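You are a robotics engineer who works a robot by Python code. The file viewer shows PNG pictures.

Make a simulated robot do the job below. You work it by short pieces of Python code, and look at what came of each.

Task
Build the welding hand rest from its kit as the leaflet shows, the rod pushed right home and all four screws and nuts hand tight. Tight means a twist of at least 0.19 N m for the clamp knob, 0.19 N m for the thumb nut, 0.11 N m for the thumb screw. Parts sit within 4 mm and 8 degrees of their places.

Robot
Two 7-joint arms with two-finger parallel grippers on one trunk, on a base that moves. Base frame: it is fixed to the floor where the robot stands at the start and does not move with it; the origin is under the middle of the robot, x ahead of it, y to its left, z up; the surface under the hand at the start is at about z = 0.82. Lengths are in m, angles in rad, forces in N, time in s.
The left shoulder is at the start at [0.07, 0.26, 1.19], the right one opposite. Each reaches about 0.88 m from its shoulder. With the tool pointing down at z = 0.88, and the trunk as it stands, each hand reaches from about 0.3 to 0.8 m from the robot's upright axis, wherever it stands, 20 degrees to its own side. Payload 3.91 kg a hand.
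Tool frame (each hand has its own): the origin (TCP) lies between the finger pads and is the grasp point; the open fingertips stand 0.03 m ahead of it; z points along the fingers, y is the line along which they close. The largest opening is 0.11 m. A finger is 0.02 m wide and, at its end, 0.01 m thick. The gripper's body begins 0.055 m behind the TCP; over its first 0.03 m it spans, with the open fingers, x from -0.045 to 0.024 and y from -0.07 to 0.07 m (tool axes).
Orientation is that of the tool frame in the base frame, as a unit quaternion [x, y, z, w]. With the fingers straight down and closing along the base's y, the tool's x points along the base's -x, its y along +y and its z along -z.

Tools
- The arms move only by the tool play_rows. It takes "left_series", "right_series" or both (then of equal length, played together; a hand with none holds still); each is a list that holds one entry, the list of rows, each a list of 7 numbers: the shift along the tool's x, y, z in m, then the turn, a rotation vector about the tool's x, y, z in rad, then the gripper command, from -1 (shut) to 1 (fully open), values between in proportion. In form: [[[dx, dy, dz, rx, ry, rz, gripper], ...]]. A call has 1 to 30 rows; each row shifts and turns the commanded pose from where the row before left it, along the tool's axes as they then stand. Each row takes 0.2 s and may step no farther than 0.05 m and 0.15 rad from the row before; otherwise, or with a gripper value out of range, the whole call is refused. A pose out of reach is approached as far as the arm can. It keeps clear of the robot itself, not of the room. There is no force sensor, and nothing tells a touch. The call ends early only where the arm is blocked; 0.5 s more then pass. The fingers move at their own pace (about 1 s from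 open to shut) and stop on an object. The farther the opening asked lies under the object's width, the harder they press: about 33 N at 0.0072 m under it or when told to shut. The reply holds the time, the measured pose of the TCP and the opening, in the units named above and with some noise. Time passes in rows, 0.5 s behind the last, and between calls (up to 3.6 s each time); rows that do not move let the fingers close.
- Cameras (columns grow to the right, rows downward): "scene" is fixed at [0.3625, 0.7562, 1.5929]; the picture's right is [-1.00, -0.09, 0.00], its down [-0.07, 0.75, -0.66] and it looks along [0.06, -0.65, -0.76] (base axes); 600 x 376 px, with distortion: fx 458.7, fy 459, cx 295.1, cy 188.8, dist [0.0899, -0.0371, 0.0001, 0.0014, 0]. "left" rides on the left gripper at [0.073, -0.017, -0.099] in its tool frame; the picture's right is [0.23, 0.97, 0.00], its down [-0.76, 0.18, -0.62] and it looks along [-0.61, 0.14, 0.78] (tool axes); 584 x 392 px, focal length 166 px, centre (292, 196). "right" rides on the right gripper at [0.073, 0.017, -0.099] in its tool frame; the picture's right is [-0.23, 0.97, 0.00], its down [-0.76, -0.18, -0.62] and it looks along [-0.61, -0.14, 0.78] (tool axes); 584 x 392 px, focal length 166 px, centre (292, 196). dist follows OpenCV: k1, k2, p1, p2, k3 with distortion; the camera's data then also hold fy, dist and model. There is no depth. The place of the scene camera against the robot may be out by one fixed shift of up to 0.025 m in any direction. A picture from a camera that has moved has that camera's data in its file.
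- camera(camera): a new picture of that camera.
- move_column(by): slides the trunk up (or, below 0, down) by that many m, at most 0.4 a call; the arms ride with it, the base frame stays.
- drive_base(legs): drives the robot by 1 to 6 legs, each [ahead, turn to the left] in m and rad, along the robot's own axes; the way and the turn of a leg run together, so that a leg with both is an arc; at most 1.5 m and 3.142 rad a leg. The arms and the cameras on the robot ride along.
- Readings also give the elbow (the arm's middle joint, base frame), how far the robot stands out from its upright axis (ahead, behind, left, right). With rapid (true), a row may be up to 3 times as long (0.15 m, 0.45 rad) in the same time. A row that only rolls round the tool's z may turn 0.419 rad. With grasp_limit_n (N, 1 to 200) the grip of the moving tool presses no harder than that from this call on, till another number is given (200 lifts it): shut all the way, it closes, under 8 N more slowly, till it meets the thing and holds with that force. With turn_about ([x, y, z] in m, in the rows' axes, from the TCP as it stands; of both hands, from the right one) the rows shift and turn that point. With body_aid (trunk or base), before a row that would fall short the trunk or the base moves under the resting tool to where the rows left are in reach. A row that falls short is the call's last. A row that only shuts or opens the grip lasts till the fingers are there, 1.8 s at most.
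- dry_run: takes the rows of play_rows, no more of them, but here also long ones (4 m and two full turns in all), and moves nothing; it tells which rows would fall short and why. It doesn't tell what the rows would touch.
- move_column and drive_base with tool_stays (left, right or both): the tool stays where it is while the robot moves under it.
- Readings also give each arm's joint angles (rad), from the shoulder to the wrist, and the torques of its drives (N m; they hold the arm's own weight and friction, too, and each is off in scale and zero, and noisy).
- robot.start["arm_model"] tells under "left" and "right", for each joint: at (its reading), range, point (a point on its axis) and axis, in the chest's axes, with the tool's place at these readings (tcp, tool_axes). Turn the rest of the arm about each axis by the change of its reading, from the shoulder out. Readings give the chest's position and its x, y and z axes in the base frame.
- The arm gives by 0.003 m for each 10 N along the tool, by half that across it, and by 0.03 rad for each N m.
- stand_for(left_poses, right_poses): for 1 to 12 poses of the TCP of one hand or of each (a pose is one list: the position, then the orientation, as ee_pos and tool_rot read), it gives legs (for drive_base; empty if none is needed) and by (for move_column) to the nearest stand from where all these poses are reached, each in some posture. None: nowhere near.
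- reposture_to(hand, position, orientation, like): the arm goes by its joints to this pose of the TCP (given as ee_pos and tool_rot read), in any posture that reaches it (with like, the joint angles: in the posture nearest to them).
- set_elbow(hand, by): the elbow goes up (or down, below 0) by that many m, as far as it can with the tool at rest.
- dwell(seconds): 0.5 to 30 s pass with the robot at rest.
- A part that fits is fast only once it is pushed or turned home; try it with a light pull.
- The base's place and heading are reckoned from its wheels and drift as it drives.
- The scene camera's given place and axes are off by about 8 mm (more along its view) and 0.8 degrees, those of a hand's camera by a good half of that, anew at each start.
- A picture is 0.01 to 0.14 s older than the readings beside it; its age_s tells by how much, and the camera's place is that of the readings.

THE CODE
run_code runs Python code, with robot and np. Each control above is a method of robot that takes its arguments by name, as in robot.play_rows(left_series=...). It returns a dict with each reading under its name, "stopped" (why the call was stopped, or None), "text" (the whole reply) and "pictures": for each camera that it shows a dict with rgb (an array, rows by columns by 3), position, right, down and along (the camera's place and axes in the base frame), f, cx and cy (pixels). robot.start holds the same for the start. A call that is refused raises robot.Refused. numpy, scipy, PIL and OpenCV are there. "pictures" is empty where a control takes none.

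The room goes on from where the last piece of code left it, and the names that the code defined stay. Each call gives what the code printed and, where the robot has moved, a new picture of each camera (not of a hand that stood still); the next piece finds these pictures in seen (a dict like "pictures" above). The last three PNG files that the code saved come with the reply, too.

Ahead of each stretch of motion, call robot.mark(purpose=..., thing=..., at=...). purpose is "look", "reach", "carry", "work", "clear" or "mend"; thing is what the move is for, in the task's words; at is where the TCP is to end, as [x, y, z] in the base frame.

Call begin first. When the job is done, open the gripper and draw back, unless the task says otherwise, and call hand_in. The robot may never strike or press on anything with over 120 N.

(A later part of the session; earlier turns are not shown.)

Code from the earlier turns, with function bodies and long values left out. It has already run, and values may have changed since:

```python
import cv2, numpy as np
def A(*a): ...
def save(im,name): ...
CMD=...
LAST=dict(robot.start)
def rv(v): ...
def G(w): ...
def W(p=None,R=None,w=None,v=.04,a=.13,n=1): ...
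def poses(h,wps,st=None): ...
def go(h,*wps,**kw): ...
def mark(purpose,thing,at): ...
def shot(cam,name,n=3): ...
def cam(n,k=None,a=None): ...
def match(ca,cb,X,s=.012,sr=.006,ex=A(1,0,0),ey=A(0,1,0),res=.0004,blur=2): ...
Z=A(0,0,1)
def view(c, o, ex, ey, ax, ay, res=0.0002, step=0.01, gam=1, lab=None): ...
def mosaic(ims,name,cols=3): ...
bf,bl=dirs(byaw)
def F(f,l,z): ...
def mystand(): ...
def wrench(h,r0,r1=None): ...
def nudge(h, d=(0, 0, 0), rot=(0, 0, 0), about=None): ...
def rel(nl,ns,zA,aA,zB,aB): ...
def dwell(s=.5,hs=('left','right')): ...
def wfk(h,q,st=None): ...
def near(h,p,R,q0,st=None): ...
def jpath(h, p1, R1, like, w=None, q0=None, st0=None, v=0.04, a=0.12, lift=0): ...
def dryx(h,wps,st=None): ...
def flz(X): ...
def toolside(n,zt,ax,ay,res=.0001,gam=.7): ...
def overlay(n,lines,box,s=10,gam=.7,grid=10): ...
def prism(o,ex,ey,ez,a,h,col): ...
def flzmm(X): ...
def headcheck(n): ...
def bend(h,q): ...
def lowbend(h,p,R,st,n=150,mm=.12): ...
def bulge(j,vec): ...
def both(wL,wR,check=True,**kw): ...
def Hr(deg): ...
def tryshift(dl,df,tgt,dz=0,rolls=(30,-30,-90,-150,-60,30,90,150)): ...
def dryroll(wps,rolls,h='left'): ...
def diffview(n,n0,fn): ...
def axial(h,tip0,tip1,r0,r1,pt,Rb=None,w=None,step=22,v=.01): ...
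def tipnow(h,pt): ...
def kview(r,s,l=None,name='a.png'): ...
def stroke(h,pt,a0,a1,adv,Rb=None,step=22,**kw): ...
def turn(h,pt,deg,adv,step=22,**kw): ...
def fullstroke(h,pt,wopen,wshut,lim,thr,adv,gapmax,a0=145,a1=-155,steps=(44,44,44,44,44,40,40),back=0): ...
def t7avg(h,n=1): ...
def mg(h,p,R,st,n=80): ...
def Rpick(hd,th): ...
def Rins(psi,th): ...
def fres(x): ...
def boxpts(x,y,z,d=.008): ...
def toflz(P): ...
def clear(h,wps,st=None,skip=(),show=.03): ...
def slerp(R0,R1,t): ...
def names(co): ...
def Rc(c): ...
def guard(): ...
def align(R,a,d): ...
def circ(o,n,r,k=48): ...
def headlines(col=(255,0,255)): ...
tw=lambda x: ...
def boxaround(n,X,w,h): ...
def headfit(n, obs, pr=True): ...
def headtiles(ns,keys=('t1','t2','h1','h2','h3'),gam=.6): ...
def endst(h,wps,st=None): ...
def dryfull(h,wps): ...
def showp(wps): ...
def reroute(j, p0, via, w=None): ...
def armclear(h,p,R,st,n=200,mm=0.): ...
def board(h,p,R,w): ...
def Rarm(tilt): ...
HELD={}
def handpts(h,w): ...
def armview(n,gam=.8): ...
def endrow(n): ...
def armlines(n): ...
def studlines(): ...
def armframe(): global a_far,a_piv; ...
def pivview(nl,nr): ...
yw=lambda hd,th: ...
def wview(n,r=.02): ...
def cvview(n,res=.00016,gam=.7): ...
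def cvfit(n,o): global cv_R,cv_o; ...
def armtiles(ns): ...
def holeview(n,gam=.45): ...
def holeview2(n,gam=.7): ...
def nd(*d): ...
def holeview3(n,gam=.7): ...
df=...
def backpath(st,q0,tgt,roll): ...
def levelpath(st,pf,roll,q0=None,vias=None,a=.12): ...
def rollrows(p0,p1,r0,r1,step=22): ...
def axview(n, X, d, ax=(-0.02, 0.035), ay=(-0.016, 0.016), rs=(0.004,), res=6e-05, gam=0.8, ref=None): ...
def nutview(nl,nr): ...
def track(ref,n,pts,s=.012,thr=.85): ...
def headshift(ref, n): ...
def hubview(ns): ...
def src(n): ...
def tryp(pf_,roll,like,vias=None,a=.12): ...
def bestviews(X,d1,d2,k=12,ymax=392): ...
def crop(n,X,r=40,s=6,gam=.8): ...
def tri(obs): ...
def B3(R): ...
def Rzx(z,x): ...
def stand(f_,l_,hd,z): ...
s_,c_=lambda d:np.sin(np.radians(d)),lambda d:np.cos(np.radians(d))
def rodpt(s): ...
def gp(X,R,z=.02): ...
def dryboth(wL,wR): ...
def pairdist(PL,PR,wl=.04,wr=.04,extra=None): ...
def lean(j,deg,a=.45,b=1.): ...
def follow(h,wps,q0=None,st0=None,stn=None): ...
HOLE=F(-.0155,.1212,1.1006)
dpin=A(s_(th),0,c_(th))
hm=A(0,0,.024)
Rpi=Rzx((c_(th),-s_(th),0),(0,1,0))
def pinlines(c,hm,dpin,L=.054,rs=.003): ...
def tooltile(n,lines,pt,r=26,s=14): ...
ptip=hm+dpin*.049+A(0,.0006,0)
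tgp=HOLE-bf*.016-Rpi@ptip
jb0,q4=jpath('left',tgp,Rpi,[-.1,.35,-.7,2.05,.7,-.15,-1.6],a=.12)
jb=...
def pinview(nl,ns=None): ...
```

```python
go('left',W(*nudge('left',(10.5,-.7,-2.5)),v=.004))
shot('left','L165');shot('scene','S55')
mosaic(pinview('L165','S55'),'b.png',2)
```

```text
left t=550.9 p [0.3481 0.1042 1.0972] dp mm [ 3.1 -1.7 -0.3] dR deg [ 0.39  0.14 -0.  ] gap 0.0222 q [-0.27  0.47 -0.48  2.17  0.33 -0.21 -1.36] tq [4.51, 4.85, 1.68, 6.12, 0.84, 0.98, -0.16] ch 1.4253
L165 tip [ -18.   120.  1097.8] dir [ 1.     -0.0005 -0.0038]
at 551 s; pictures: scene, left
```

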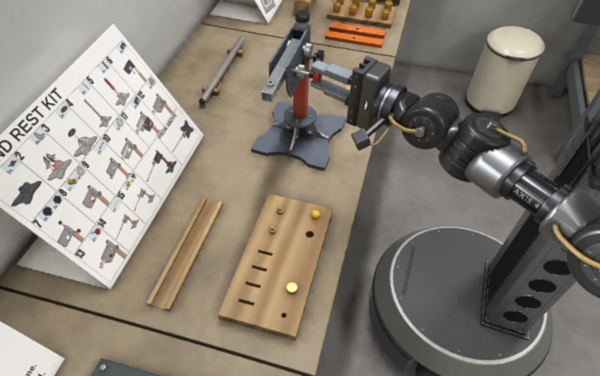

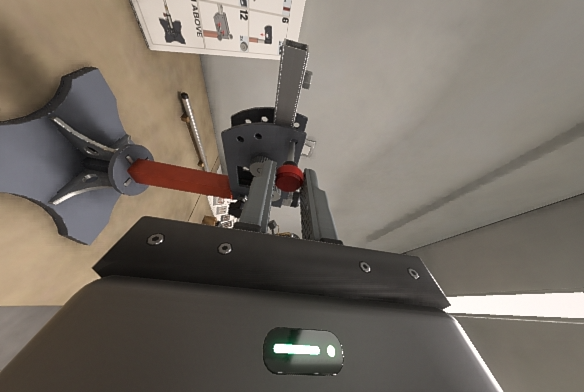

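View /workdir/runs/start0/b.png

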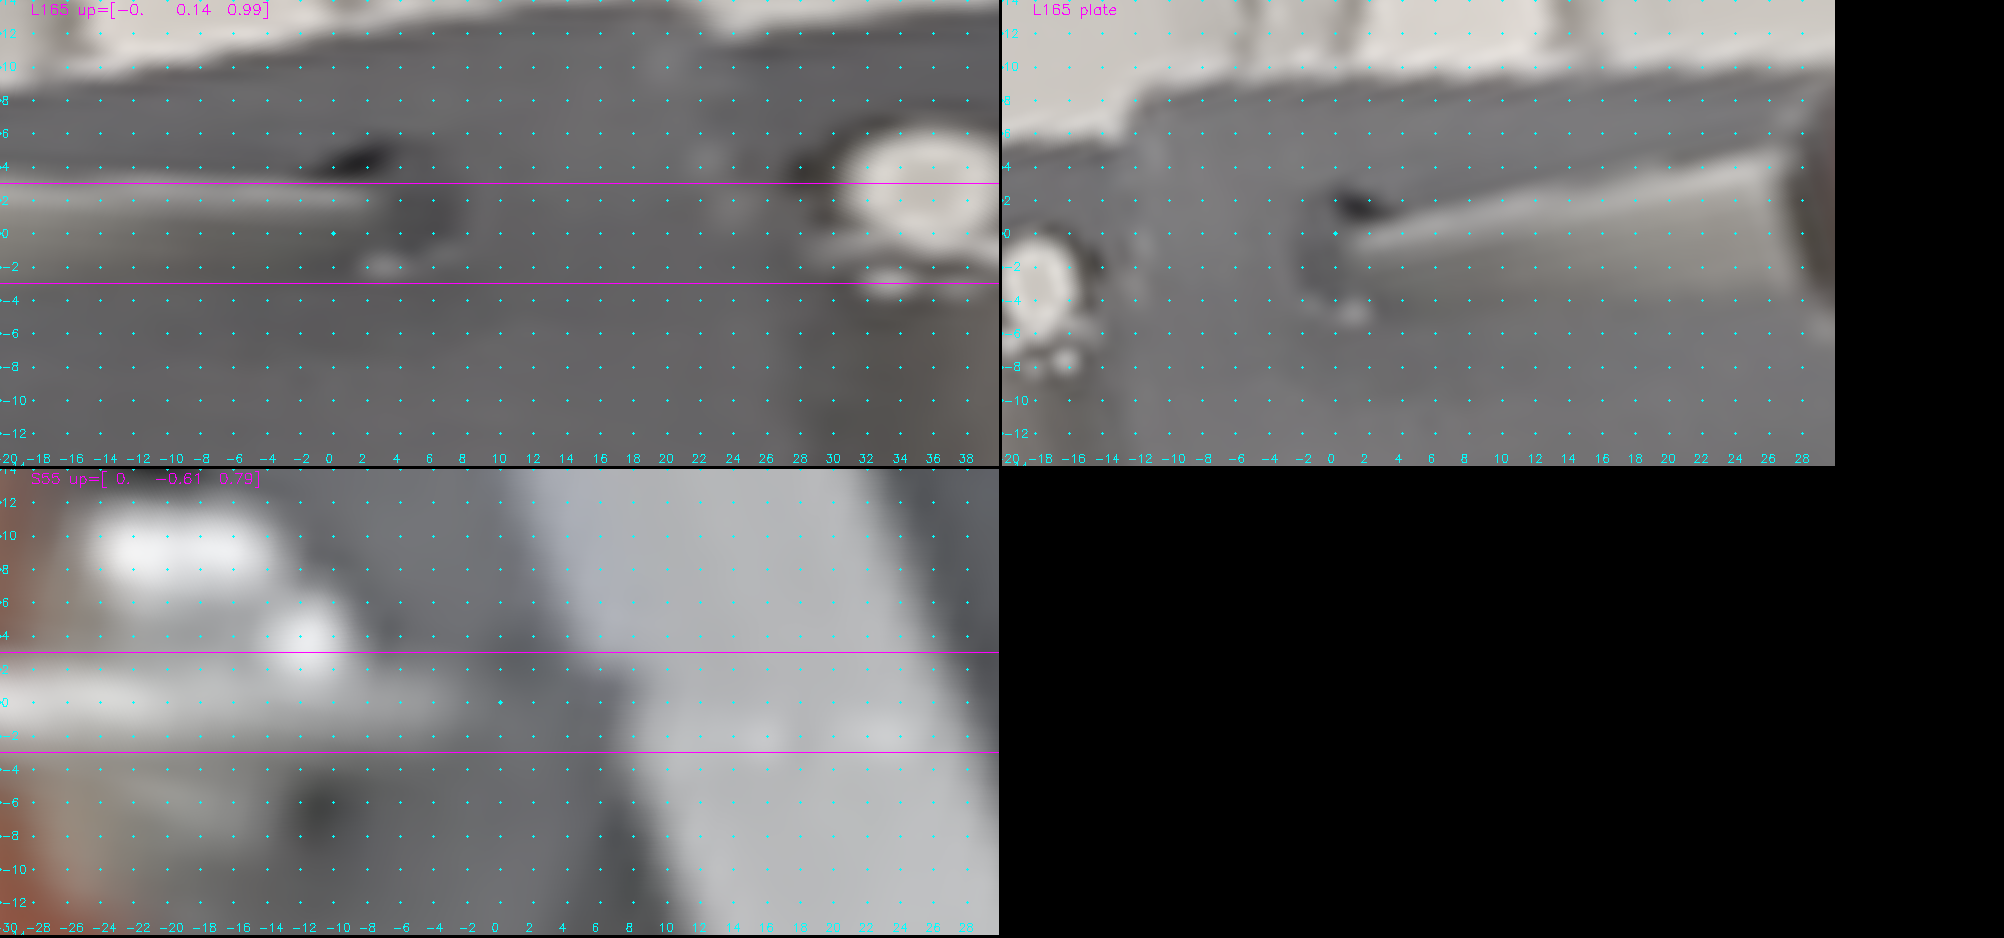

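```python
go('left',nd(.5,0,1.2))
shot('left','L166');shot('scene','S56')
save(np.vstack([i[:,:830] for i in pinview('L166','S56')]),'a.png')
```

```text
left t=551.8 p [0.3466 0.1052 1.0982] dp mm [ 1.1 -0.6 -0.5] dR deg [ 0.39  0.14 -0.  ] gap 0.0222 q [-0.27  0.47 -0.48  2.17  0.33 -0.21 -1.36] tq [4.84, 4.75, 1.76, 6.62, 0.81, 0.86, -0.2] ch 1.4253
L166 tip [ -18.5  120.3 1098.9] dir [ 1.     -0.0005 -0.0042]
at 553 s; pictures: scene, a.png
```

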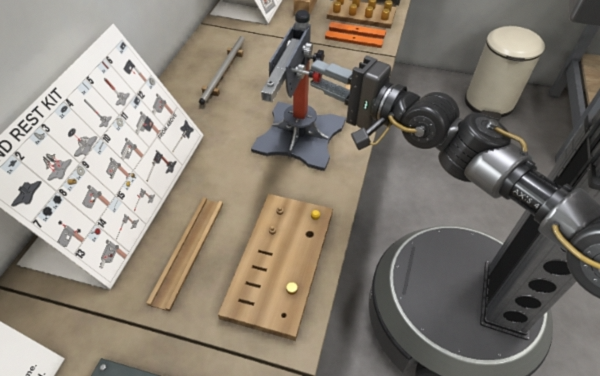

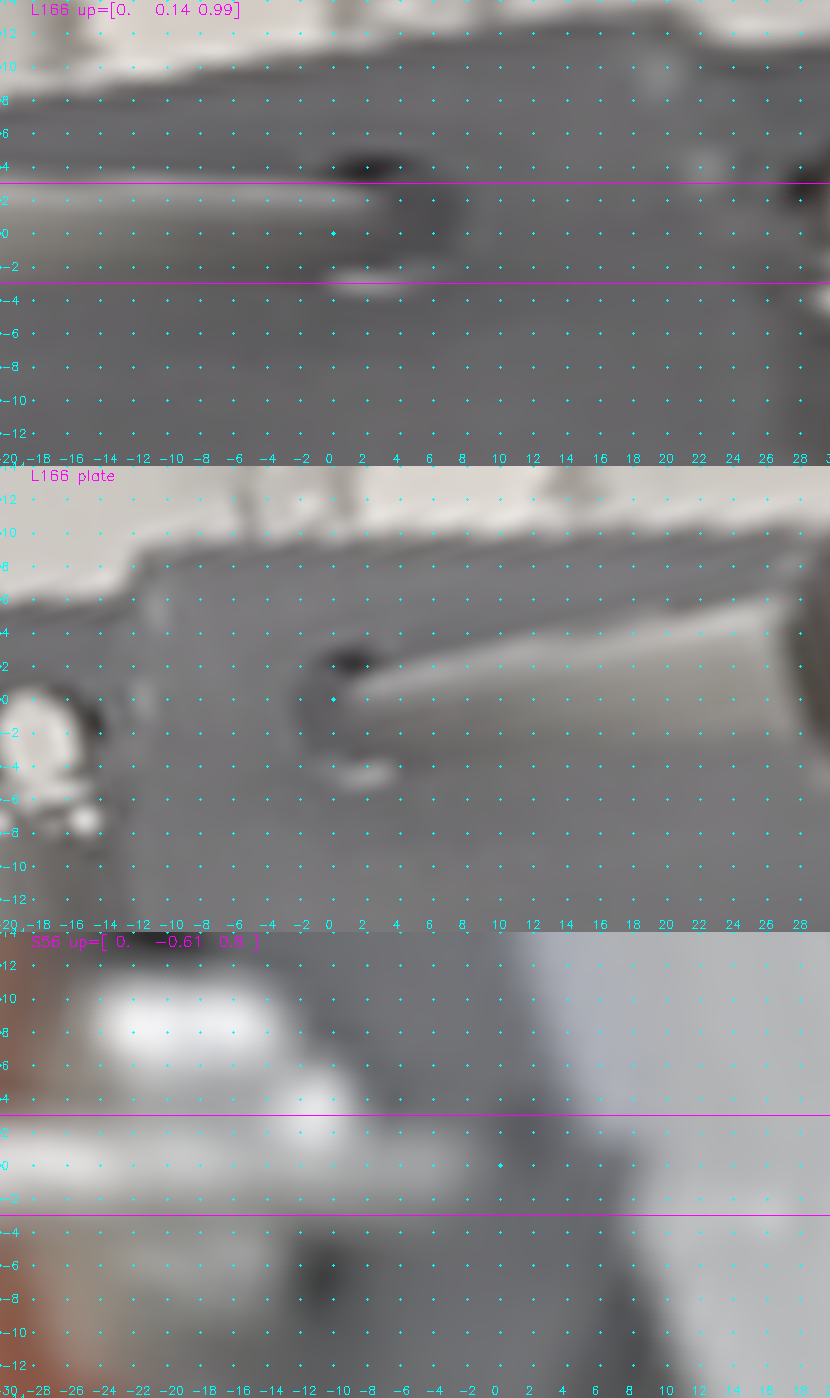

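```python
r0=dict(LAST)
mark('work','red pin',CMD['left']['p']+bf*.038)
a_=nudge('left',(1,0,1.0));b_=nudge('left',(6.5,0,1.0))
go('left',W(*a_,v=.002),W(*b_,v=.0015))
wrench('left',r0)
shot('left','L167');shot('scene','S57')
save(np.vstack([i[:,:830] for i in pinview('L167','S57')]),'a.png')
```

```text
left t=554.7 p [0.3544 0.1033 1.101 ] dp mm [ 2.6 -1.   1.3] dR deg [ 0.26 -0.13 -0.18] gap 0.0222 q [-0.25  0.47 -0.48  2.16  0.33 -0.22 -1.36] tq [5.44, 4.59, 1.69, 6.3, 0.93, 1.0, -0.16] ch 1.4253
applied F(f,l,z) [ 1.7 -0.5 -0.4] M [-0.09 -0.17  0.02]
L167 tip [ -11.5  119.9 1102.3] dir [ 1.     -0.0028  0.001 ]
at 555 s; pictures: scene, left, a.png
```

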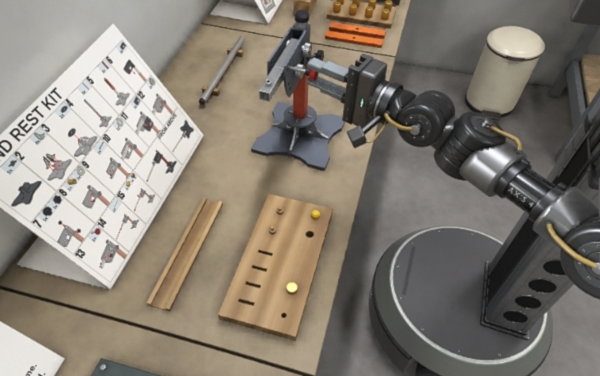

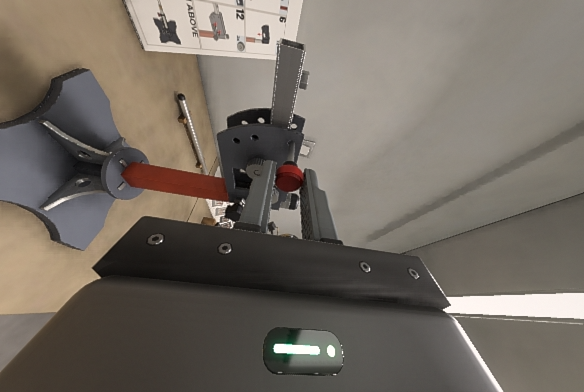

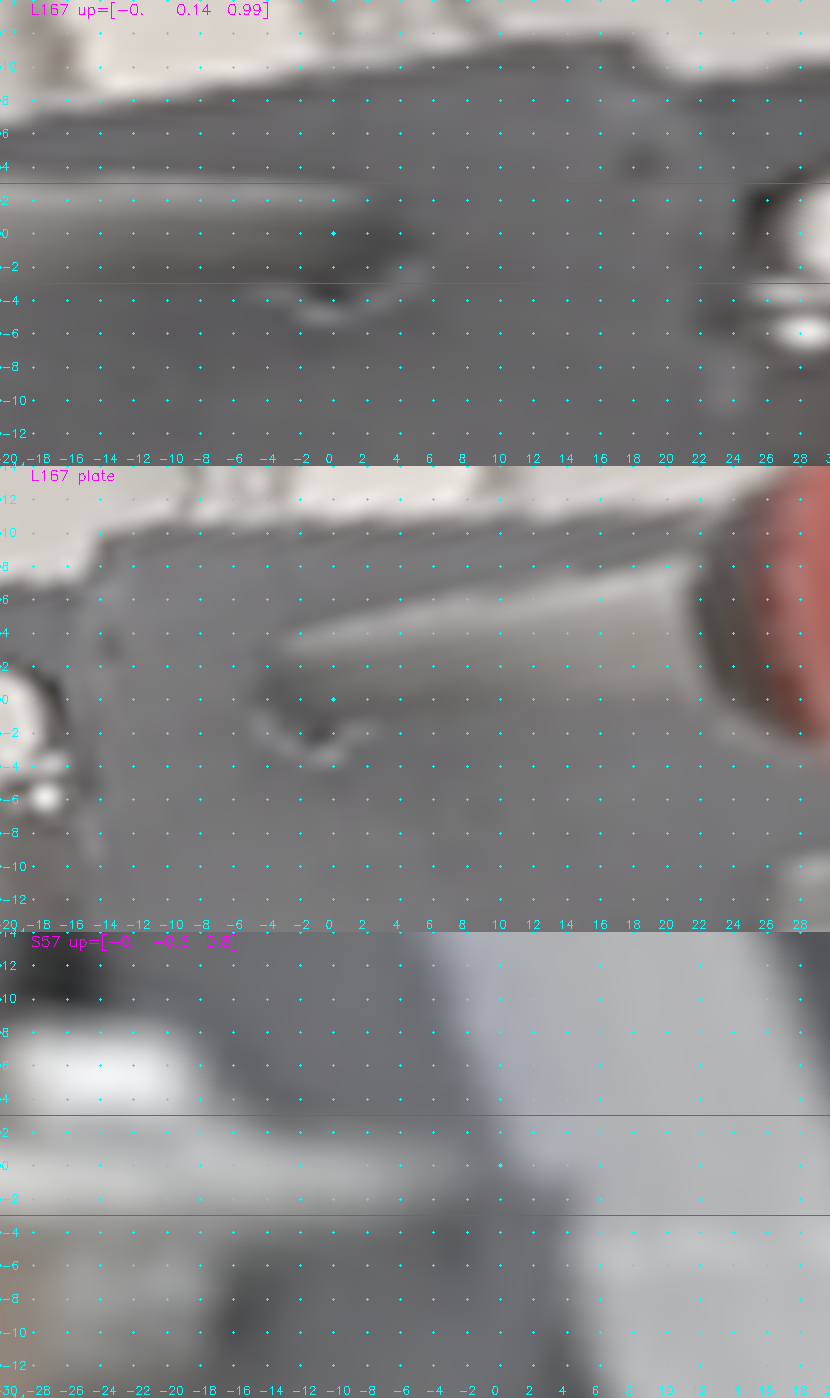

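```python
go('left',nd(-1,0,-.8))
wrench('left',r0)
shot('left','L168');shot('scene','S58')
save(np.vstack([i[:,:830] for i in pinview('L168','S58')]),'a.png')
```

```text
left t=555.4 p [0.3521 0.1028 1.0993] dp mm [ 1.2 -1.6  0.4] dR deg [ 0.44 -0.11 -0.12] gap 0.0222 q [-0.26  0.46 -0.48  2.16  0.33 -0.21 -1.36] tq [4.04, 4.04, 1.11, 6.54, 0.95, 0.93, -0.17] ch 1.4254
applied F(f,l,z) [-2.1 -0.5 -0.5] M [-0.07 -0.13  0.23]
L168 tip [ -12.2  119.6 1100.2] dir [ 1.     -0.0023  0.001 ]
at 556 s; pictures: scene, a.png
```

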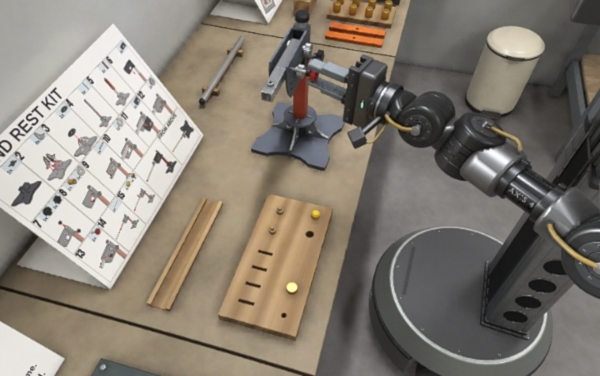

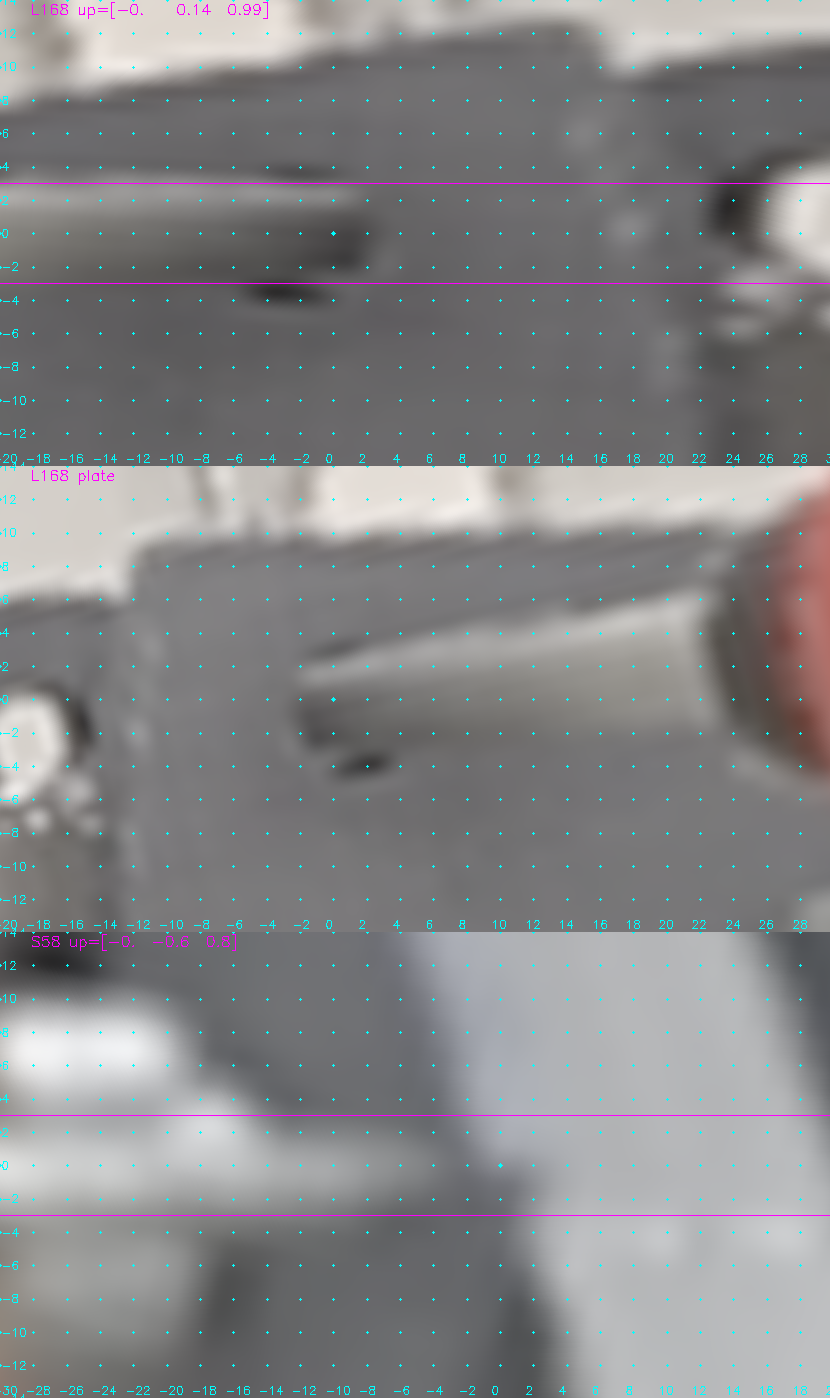

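```python
go('left',W(*nudge('left',(10,0,0)),v=.003))
wrench('left',r0);print(tipnow('left',ptip))
shot('left','L169')
Fw=wrench('left',r0)
if Fw[:3]@bf<3.5:
    go('left',W(*nudge('left',(12,0,0)),v=.003));wrench('left',r0)
    shot('left','L170');shot('scene','S59')
    ims=pinview('L169')[:1]+pinview('L170','S59')
    save(np.vstack([i[:,:830] for i in ims]),'a.png')
```

```text
left t=556.7 p [0.3648 0.1002 1.0984] dp mm [ 4.2 -1.9 -0.5] dR deg [ 0.44 -0.11 -0.12] gap 0.0222 q [-0.22  0.46 -0.48  2.14  0.32 -0.22 -1.35] tq [4.67, 4.53, 1.95, 6.04, 1.12, 1.02, -0.18] ch 1.4253
applied F(f,l,z) [-0.   0.6 -0.9] M [-0.1  -0.29  0.07]
[  -0.4  119.5 1099. ]
applied F(f,l,z) [-0.   0.6 -0.9] M [-0.1  -0.29  0.07]
left t=557.8 p [0.3734 0.0984 1.0997] dp mm [ 1.1 -0.8  0.8] dR deg [ 0.25 -0.42 -0.12] gap 0.0222 q [-0.2   0.46 -0.48  2.11  0.31 -0.22 -1.33] tq [5.68, 4.53, 2.18, 4.82, 1.01, 0.31, -0.17] ch 1.4241
applied F(f,l,z) [ 6.2 -0.5 -2.9] M [-0.04 -0.04  0.05]
L169 tip [  -0.9  119.9 1100.8] dir [ 1.     -0.0022 -0.0003]
L170 tip [   9.   120.4 1101.1] dir [ 1.     -0.0015  0.0065]
at 558 s; pictures: scene, left, a.png
```

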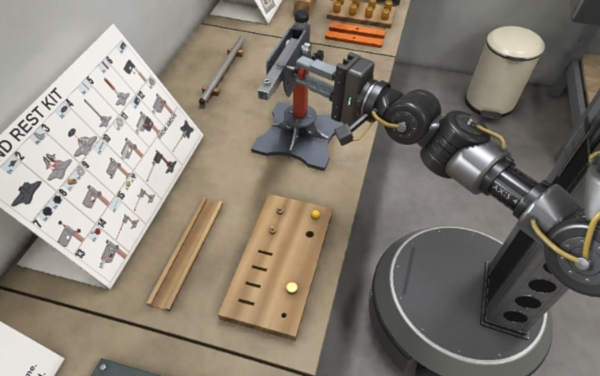

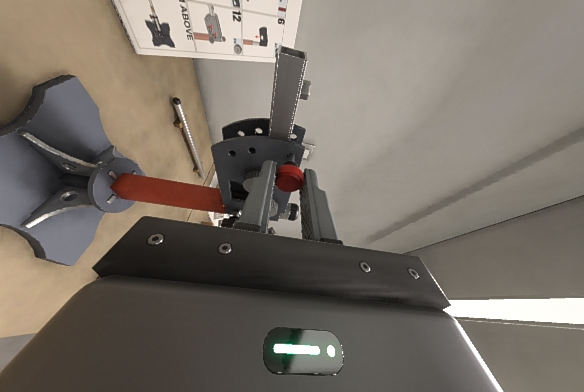

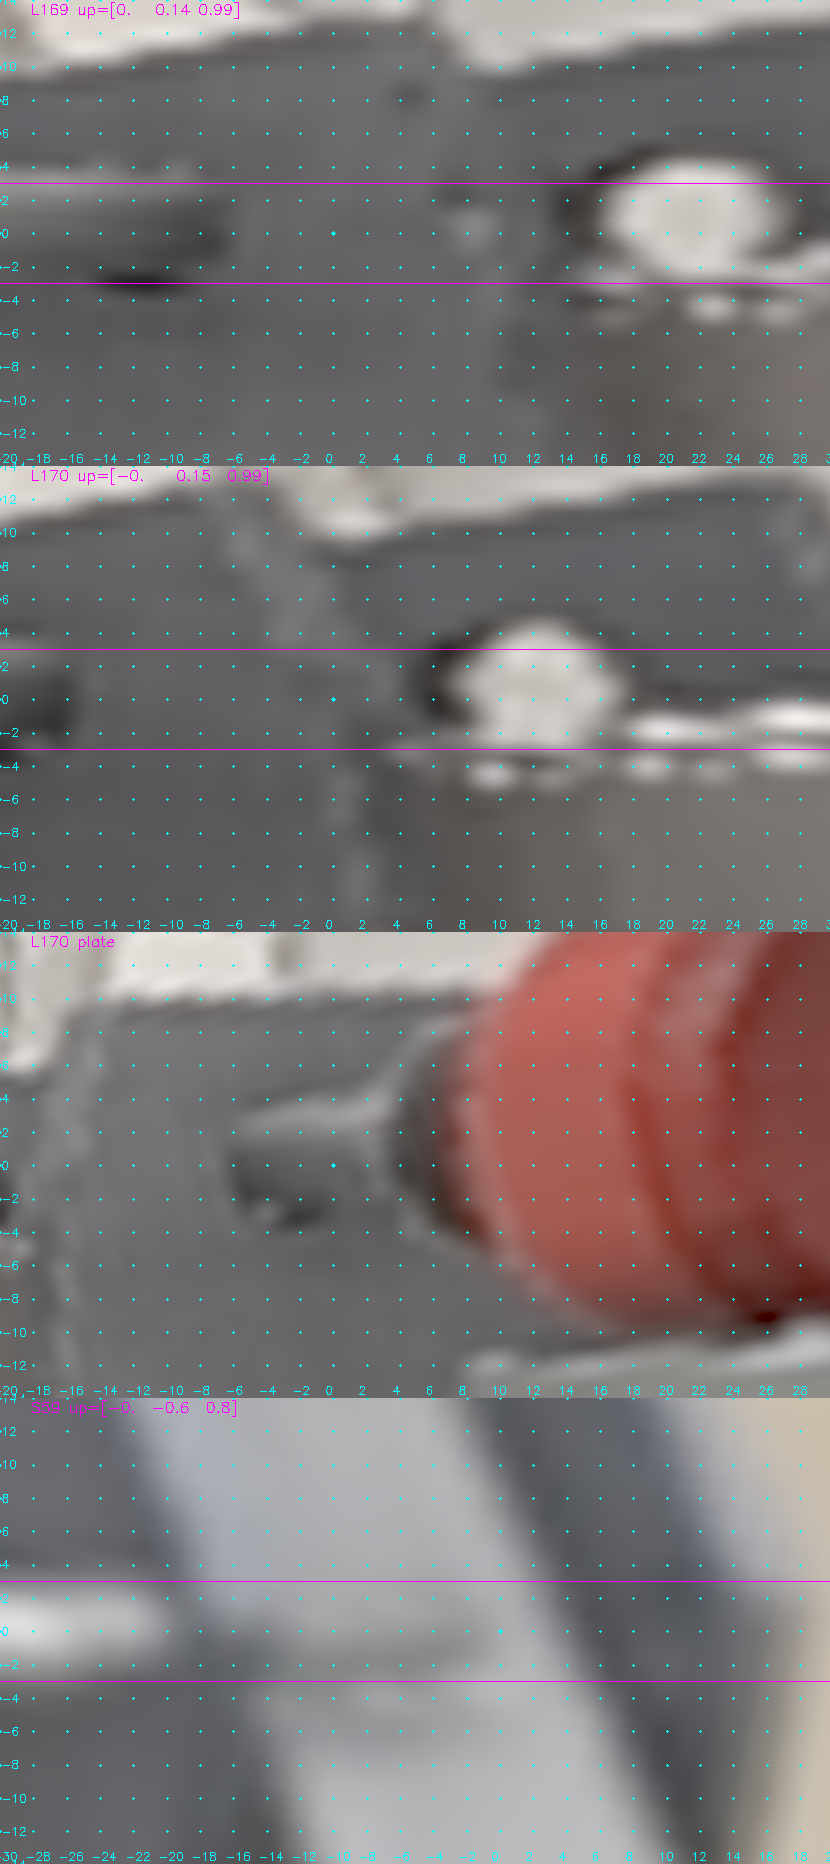

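```python
shot('right','R116');shot('left','L171')
for n in('S57','S58','S59'):
    out=[]
    for X in(F(.095,.075,.83),F(-.09,.075,.83),F(-.09,-.085,.83),F(0,0,1.14),F(0,.171,1.104),F(0,.19,1.09)):
        Y,sc=match(cam('S56'),cam(n),X,.018,.014,bf,bl,res=.0004,blur=1);out.append((np.round(np.array([bf,bl])@(Y-X)*1e3,1).tolist(),round(sc,2)))
    print(n,out)
ims=[view(n,F(0,.09,1.1),-bl,bf,(-.13,.13),(-.06,.06),.0003,.01,.7) for n in('S56','S59')]
a_=cam('S56')['rgb'].astype(int);b_=cam('S59')['rgb'].astype(int)
df=np.clip(128+3*(b_-a_),0,255).astype(np.uint8)[:180,220:400]
mosaic(ims+[cv2.resize(df,None,fx=2.2,fy=2.2),cv2.resize(cam('R116')['rgb'],None,fx=1,fy=1)],'a.png',2)
```

```text
S57 [([-0.0, 0.0], 1.0), ([0.0, -0.0], 1.0), ([10.4, -2.4], 0.98), ([0.4, -0.4], 0.99), ([3.9, -1.0], 0.97), ([4.2, -0.9], 0.99)]
S58 [([-0.1, 0.0], 1.0), ([-0.0, -0.1], 1.0), ([9.1, -0.5], 0.98), ([0.1, 0.1], 0.99), ([0.1, -0.1], 0.98), ([0.1, 0.1], 0.99)]
Traceback (most recent call last):
  File "code275", line 5, in <module>
    Y,sc=match(cam('S56'),cam(n),X,.018,.014,bf,bl,res=.0004,blur=1);out.append((np.round(np.array([bf,bl])@(Y-X)*1e3,1).tolist(),round(sc,2)))
                                                                                                             ~^~
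TypeError: unsupported operand type(s) for -: 'NoneType' and 'float'
at 558 s; pictures: none, as the robot has not moved
```

```python
out=[]
for X in(F(.095,.075,.83),F(-.09,.075,.83),F(.09,-.075,.83),F(0,0,1.14),F(0,.171,1.104),F(0,.19,1.09)):
    Y,sc=match(cam('S56'),cam('S59'),X,.018,.016,bf,bl,res=.0004,blur=1);out.append((None if Y is None else np.round(np.array([bf,bl])@(Y-X)*1e3,1).tolist(),round(sc,2)))
print(out)
ims=[view(n,F(0,.09,1.1),-bl,bf,(-.13,.13),(-.06,.06),.0003,.01,.7) for n in('S56','S59')]
a_=cam('S56')['rgb'].astype(int);b_=cam('S59')['rgb'].astype(int)
df=np.clip(128+3*(b_-a_),0,255).astype(np.uint8)[:180,220:400]
mosaic(ims+[cv2.resize(df,None,fx=2.2,fy=2.2),cv2.resize(cam('R116')['rgb'],None,fx=1,fy=1)],'a.png',2)
```

```text
[([-0.1, 0.0], 1.0), ([-0.0, -0.1], 1.0), ([0.4, -0.2], 0.81), ([0.7, -0.8], 0.97), ([6.1, -1.9], 0.94), ([7.1, -1.5], 0.97)]
at 558 s; pictures: a.png
```

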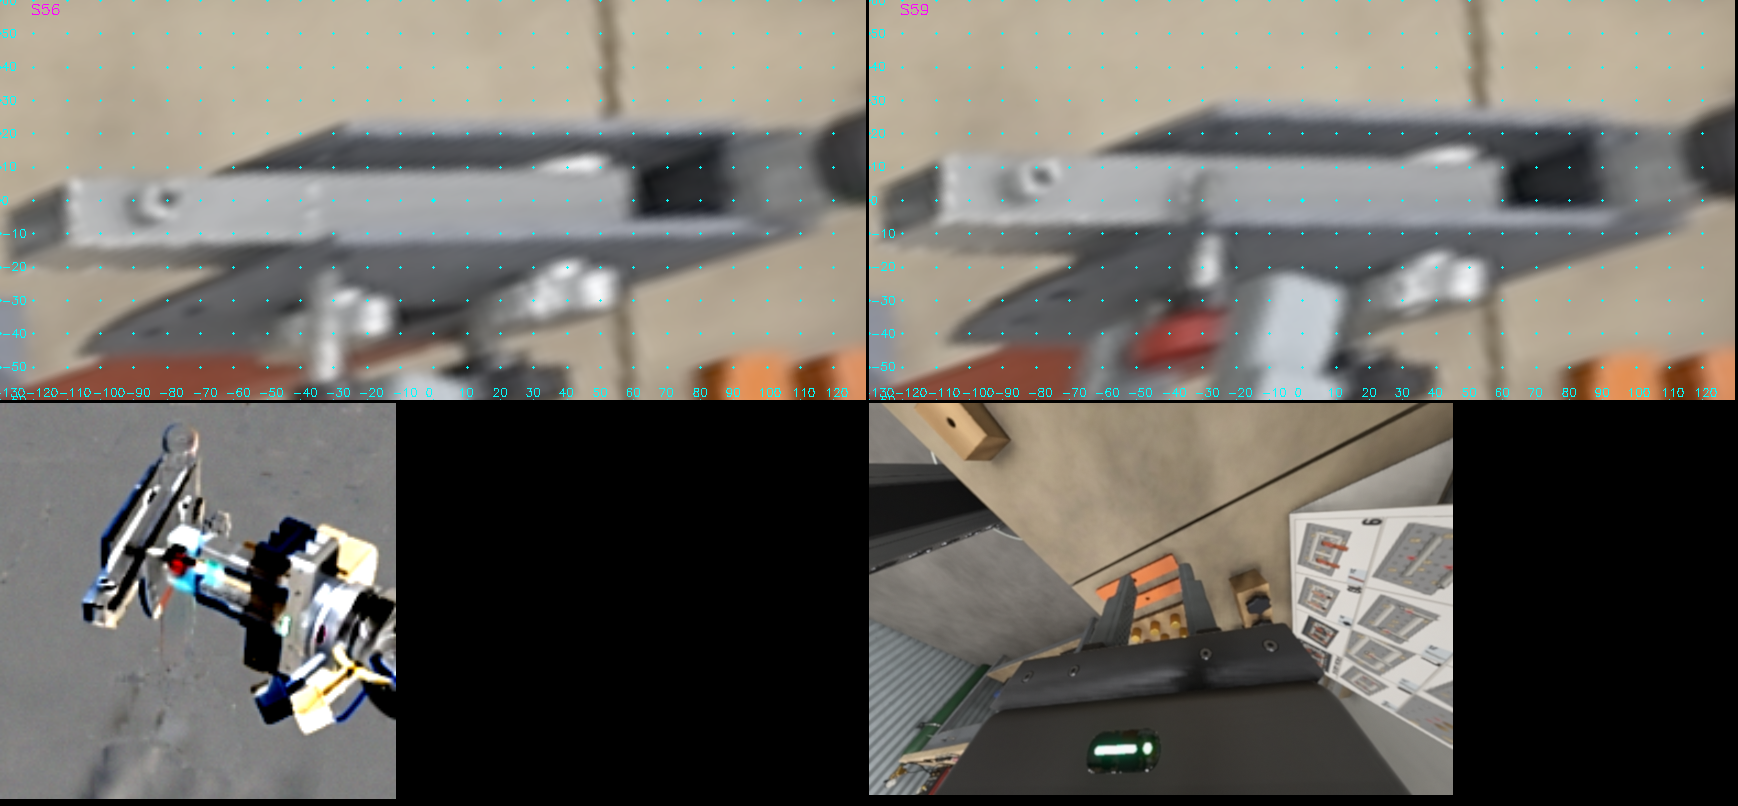

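```python
def twist(n,ref='S56'):
    out=[]
    for X in(F(.095,.075,.83),F(0,0,1.14),F(0,.171,1.104),F(0,.19,1.09)):
        Y,sc=match(cam(ref),cam(n),X,.018,.016,bf,bl,res=.0004,blur=1);out.append(None if Y is None else np.round(np.array([bf,bl])@(Y-X)*1e3,1).tolist())
    print(n,'foot,cap,boss,end',out)
go('left',W(*nudge('left',(0,.3,-.6),(0,-1,0),about=ptip-dpin*.02),v=.002))
wrench('left',r0)
shot('left','L172');shot('scene','S60');twist('S60')
def pinv2(n):
    c=cam(n);X=c['p']+c['R']@ptip;print(n,flzmm(X));return axview(n,X,bf,(-.04,.025),(-.012,.014),(.003,),.00006,.6)
save(np.vstack([pinv2('L171'),pinv2('L172')]),'a.png')
```

```text
left t=558.8 p [0.3736 0.0982 1.0988] dp mm [ 1.2 -1.3  1.4] dR deg [-0.   -0.21 -0.18] gap 0.0222 q [-0.2   0.46 -0.47  2.1   0.31 -0.2  -1.33] tq [6.29, 4.53, 2.63, 5.7, 1.25, 0.55, -0.13] ch 1.424
applied F(f,l,z) [ 5.9 -0.  -1.1] M [-0.07  0.02  0.07]
S60 foot,cap,boss,end [[-0.0, 0.1], [0.5, -0.1], [5.9, -1.6], [6.7, -1.5]]
L171 [   9.   120.4 1101.1]
L172 [   9.5  119.8 1101.1]
at 560 s; pictures: scene, a.png
```

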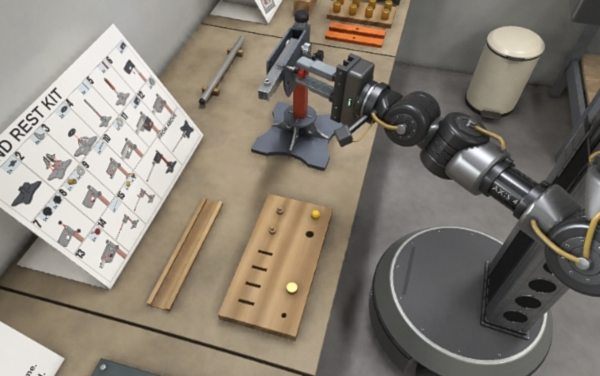

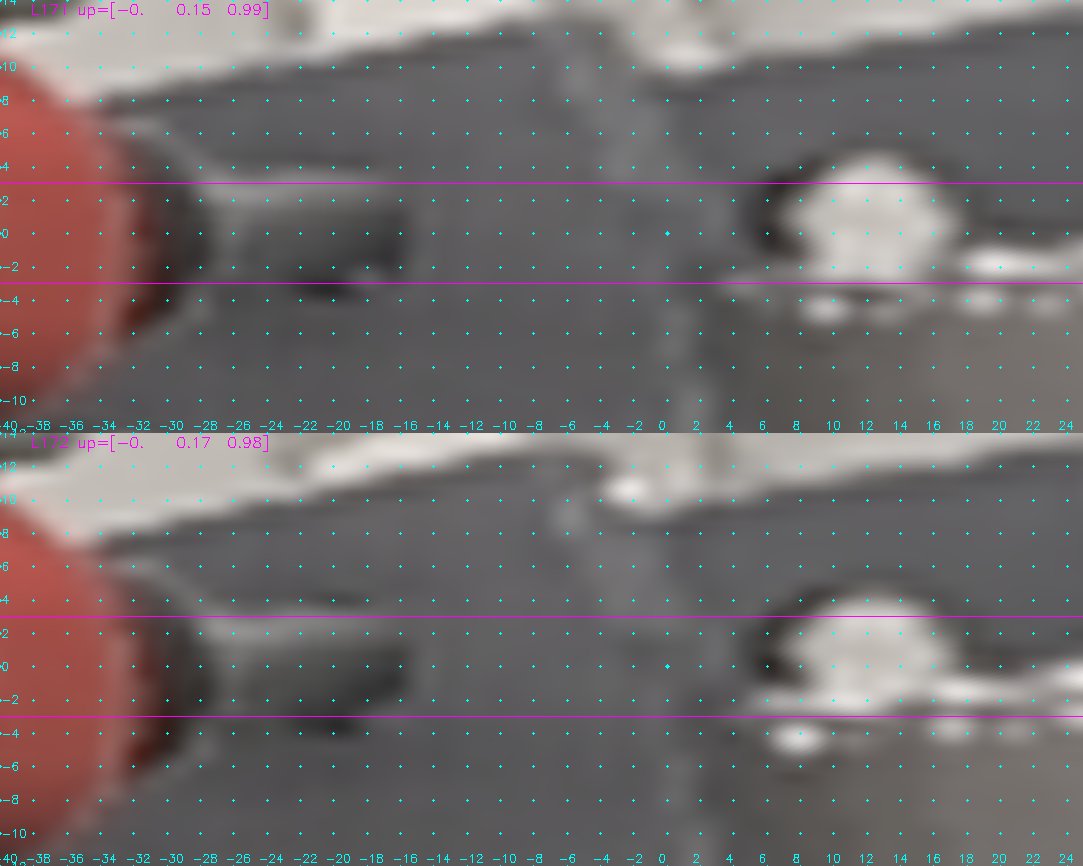

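```python
a_=nudge('left',(0,0,0),(0,0,-1.5),about=ptip-dpin*.02);d=a_[1]@dpin
go('left',W(a_[0]+d*.002,a_[1],v=.003),W(a_[0]+d*.0065,a_[1],v=.0025))
wrench('left',r0)
shot('left','L173');shot('scene','S61');twist('S61')
save(np.vstack([pinv2('L172'),pinv2('L173')]),'a.png')
```

```text
left t=560.9 p [0.3774 0.0999 1.0974] dp mm [-1.8  0.9 -0.1] dR deg [ 0.06 -0.46 -0.1 ] gap 0.0222 q [-0.18  0.48 -0.47  2.08  0.28 -0.18 -1.3 ] tq [8.09, 5.32, 4.18, 4.44, 1.62, 0.18, -0.08] ch 1.4249
applied F(f,l,z) [12.7  1.3 -2.2] M [-0.1   0.04 -0.17]
S61 foot,cap,boss,end [[0.3, 0.0], [0.8, -0.7], [7.4, -1.6], [8.6, -1.4]]
L172 [   9.5  119.8 1101.1]
L173 [  12.2  120.5 1101.2]
at 563 s; pictures: scene, left, a.png
```

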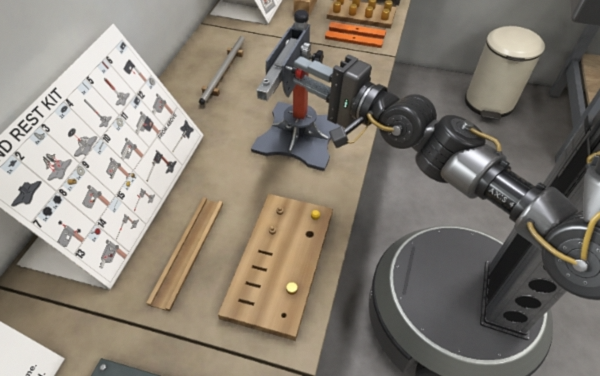

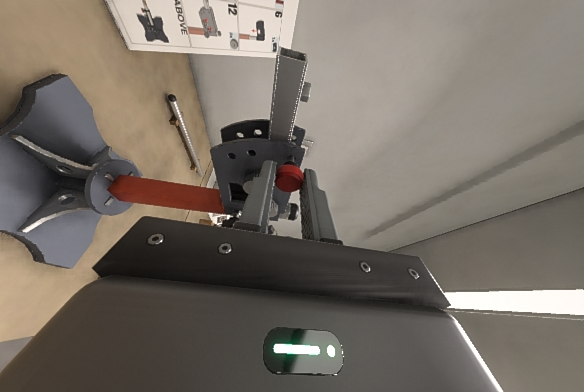

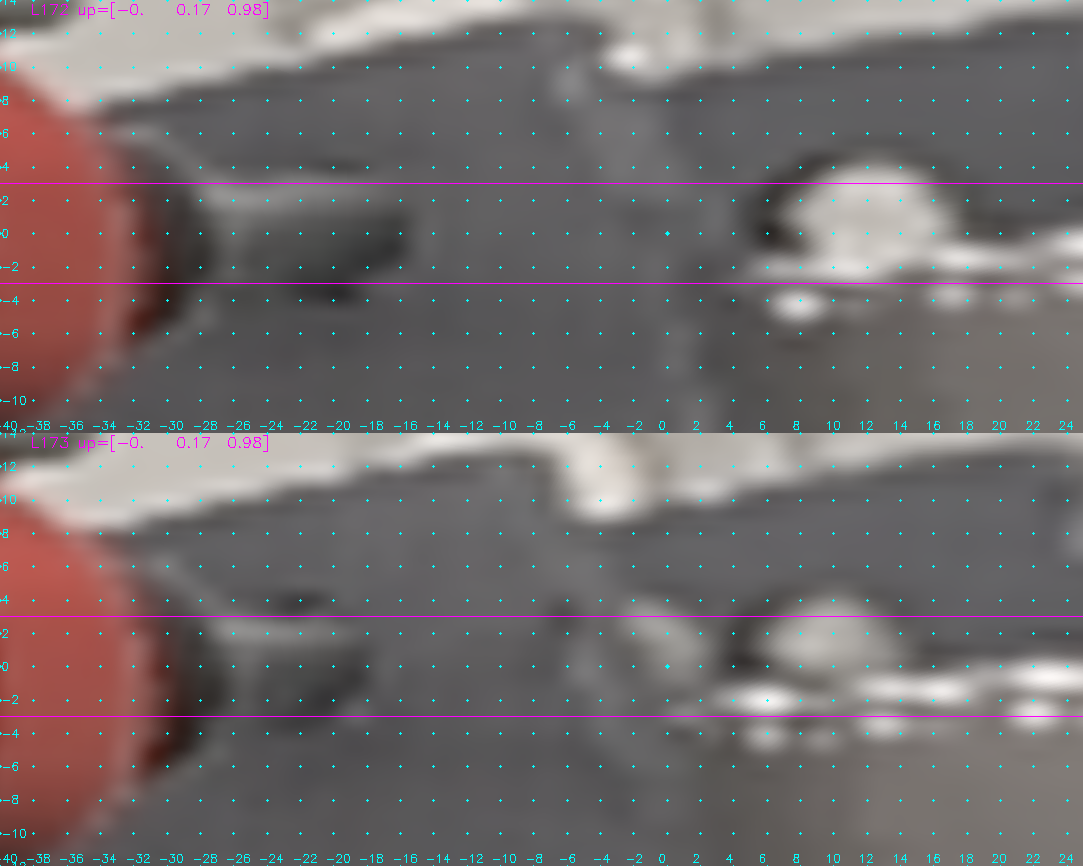

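```python
print(LAST['right_joint angles'])
for al in(15,20,25,30,40):
  for lt in(.075,.095):
    R_=Rzx((0,s_(al),-c_(al)),(0,1,0));p_=F(.036,lt,1.093)-R_[:,2]*.03
    print(al,lt,round(mg('right',p_,R_,mystand()),2),end=' ');clear('right',[W(p_,R_,w=0.,v=1,a=9)],st=dict(p=p_,R=R_,g=-1),show=.03)
```

```text
[1.546, 0.4, -2.217, 1.21, -0.942, 0.195, -2.068]
15 0.075 -0.0 1 rows; {'finger-plate': (6, 0), 'finger-stud1': (22, 0), 'finger-stud2': (23, 0), 'finger-arm': (15, 0), 'body-post': (21, 0)}
15 0.095 -0.08 1 rows; {'finger-plate': (6, 0), 'finger-stud2': (19, 0), 'finger-arm': (15, 0), 'body-post': (25, 0)}
20 0.075 0.1 1 rows; {'finger-plate': (4, 0), 'finger-post': (29, 0), 'finger-stud1': (22, 0), 'finger-stud2': (23, 0), 'finger-arm': (15, 0), 'body-post': (15, 0)}
20 0.095 0.02 1 rows; {'finger-plate': (4, 0), 'finger-stud2': (19, 0), 'finger-arm': (15, 0), 'body-post': (17, 0)}
25 0.075 0.18 1 rows; {'finger-plate': (3, 0), 'finger-post': (23, 0), 'finger-stud1': (21, 0), 'finger-stud2': (23, 0), 'finger-arm': (15, 0), 'body-post': (9, 0)}
25 0.095 0.11 1 rows; {'finger-plate': (3, 0), 'finger-stud2': (18, 0), 'finger-arm': (15, 0), 'body-post': (9, 0)}
30 0.075 0.26 1 rows; {'finger-plate': (2, 0), 'finger-post': (17, 0), 'finger-stud1': (20, 0), 'finger-stud2': (22, 0), 'finger-arm': (15, 0), 'body-post': (2, 0)}
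30 0.095 0.19 1 rows; {'finger-plate': (2, 0), 'finger-stud2': (18, 0), 'finger-arm': (15, 0), 'body-post': (2, 0)}
40 0.075 0.38 1 rows; {'finger-plate': (2, 0), 'finger-post': (6, 0), 'finger-stud1': (18, 0), 'finger-stud2': (22, 0), 'finger-arm': (14, 0), 'body-plate': (21, 0), 'body-post': (0, 0)}
40 0.095 0.32 1 rows; {'finger-plate': (2, 0), 'finger-post': (20, 0), 'finger-stud1': (29, 0), 'finger-stud2': (17, 0), 'finger-arm': (14, 0), 'body-plate': (15, 0), 'body-post': (0, 0), 'body-cover': (20, 0)}
at 563 s; pictures: none, as the robot has not moved
```

```python
al=25;Rb=Rzx((0,s_(al),-c_(al)),(0,1,0));Rb=rv(Z*np.radians(-2))@Rb
pb=F(.0405,.090,1.096)-Rb[:,2]*.03
jr0,q3=jpath('right',pb+Z*.0,Rb,LAST['right_joint angles'],w=0.,v=.034,a=.1);print(np.round(q3,2))
jr=reroute(jr0,CMD['right']['p'],[(.3,F(.072,-.22,1.09)),(.55,F(.072,-.09,1.155)),(.75,F(.062,.01,1.16)),(.9,F(.048,.062,1.138))]);showp(jr)
clear('right',jr,show=.05)
PR=poses('right',jr);PL=[(CMD['left']['p']+bf*.012,CMD['left']['R'],-.6)]*len(PR);print(pairdist(PL,PR))
dryfull('right',jr+[W(pb-bf*.015,Rb)])
```

```text
[ 1.57 -0.27 -1.89  0.86 -0.89  0.35 -1.83]
[  64 -337 1021] [  67 -304 1042] [  70 -271 1062] [  71 -237 1081] [  73 -203 1100] [  73 -168 1122] [  74 -133 1142] [  72  -98 1154] [  70  -64 1157] [  68  -29 1159] [  64    3 1160] [  57   30 1156] [  50   53 1144] [  46   69 1133] [  40   77 1123]
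15 rows; {'finger-plate': (8, 14), 'finger-post': (28, 11), 'finger-stud1': (35, 12), 'finger-arm': (19, 14), 'body-post': (12, 14), 'finger-stud2': (23, 14), 'finger-cover': (37, 14), 'finger-nut1': (47, 14), 'finger-nut2': (47, 14), 'body-plate': (40, 14), 'body-cover': (41, 14)}
[362, 332, 305, 279, 256, 238, 224, 210, 178, 146, 118, 93, 73, 61, 53]
  dry 16 every row is in reach
at 563 s; pictures: scene
```

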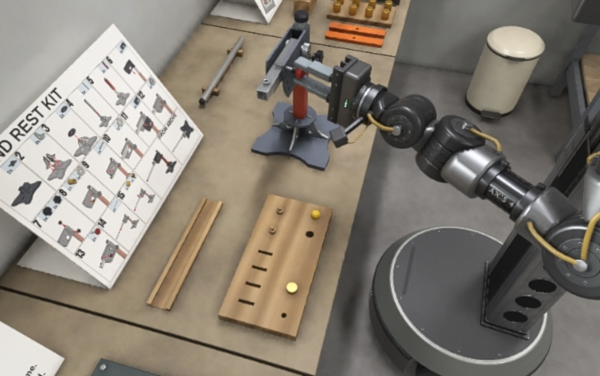

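```python
mark('reach','head plate (to steady it)',pb)
d=CMD['left']['R']@dpin
both([W(CMD['left']['p']-d*.0025,CMD['left']['R'],v=.002)],jr,check=False)
wrench('left',r0)
shot('left','L174');shot('right','R117');shot('scene','S62');twist('S62')
c=cam('R117');print(np.round(np.array([bf,bl,Z])@(c['p']-CMD['right']['p'])*1e3,1),flzmm(c['position']))
mosaic([view('R117',F(0,.11,1.101),-bl,bf,(-.05,.06),(-.05,.05),.00014,.005,.7),view('S62',F(0,.11,1.101),-bl,bf,(-.05,.06),(-.05,.05),.00014,.005,.7)],'a.png',2)
```

```text
left t=566.8 p [0.3776 0.0997 1.0977] dp mm [0.8 0.  0.2] dR deg [ 0.09 -0.35  0.01] gap 0.0222 q [-0.18  0.48 -0.47  2.09  0.29 -0.18 -1.3 ] tq [6.83, 5.13, 2.73, 5.39, 1.29, 0.46, -0.16] ch 1.424
right t=566.8 p [0.4618 0.026  1.1251] dp mm [-0.8  0.   1.9] dR deg [ 0.06 -0.14  0.13] gap 0.0 q [ 1.58 -0.26 -1.91  0.89 -0.87  0.34 -1.8 ] tq [24.24, -0.44, 5.62, -3.04, 0.64, 0.04, -0.19] ch 1.424
applied F(f,l,z) [ 7.4  0.3 -1.3] M [-0.03  0.03 -0.05]
S62 foot,cap,boss,end [[-0.2, 0.7], [0.0, 5.4], [7.2, -1.7], [8.5, -1.3]]
[-0.7 -0.4  1.6] [  61.7  103.8 1245.1]
at 570 s; pictures: scene, right, a.png
```

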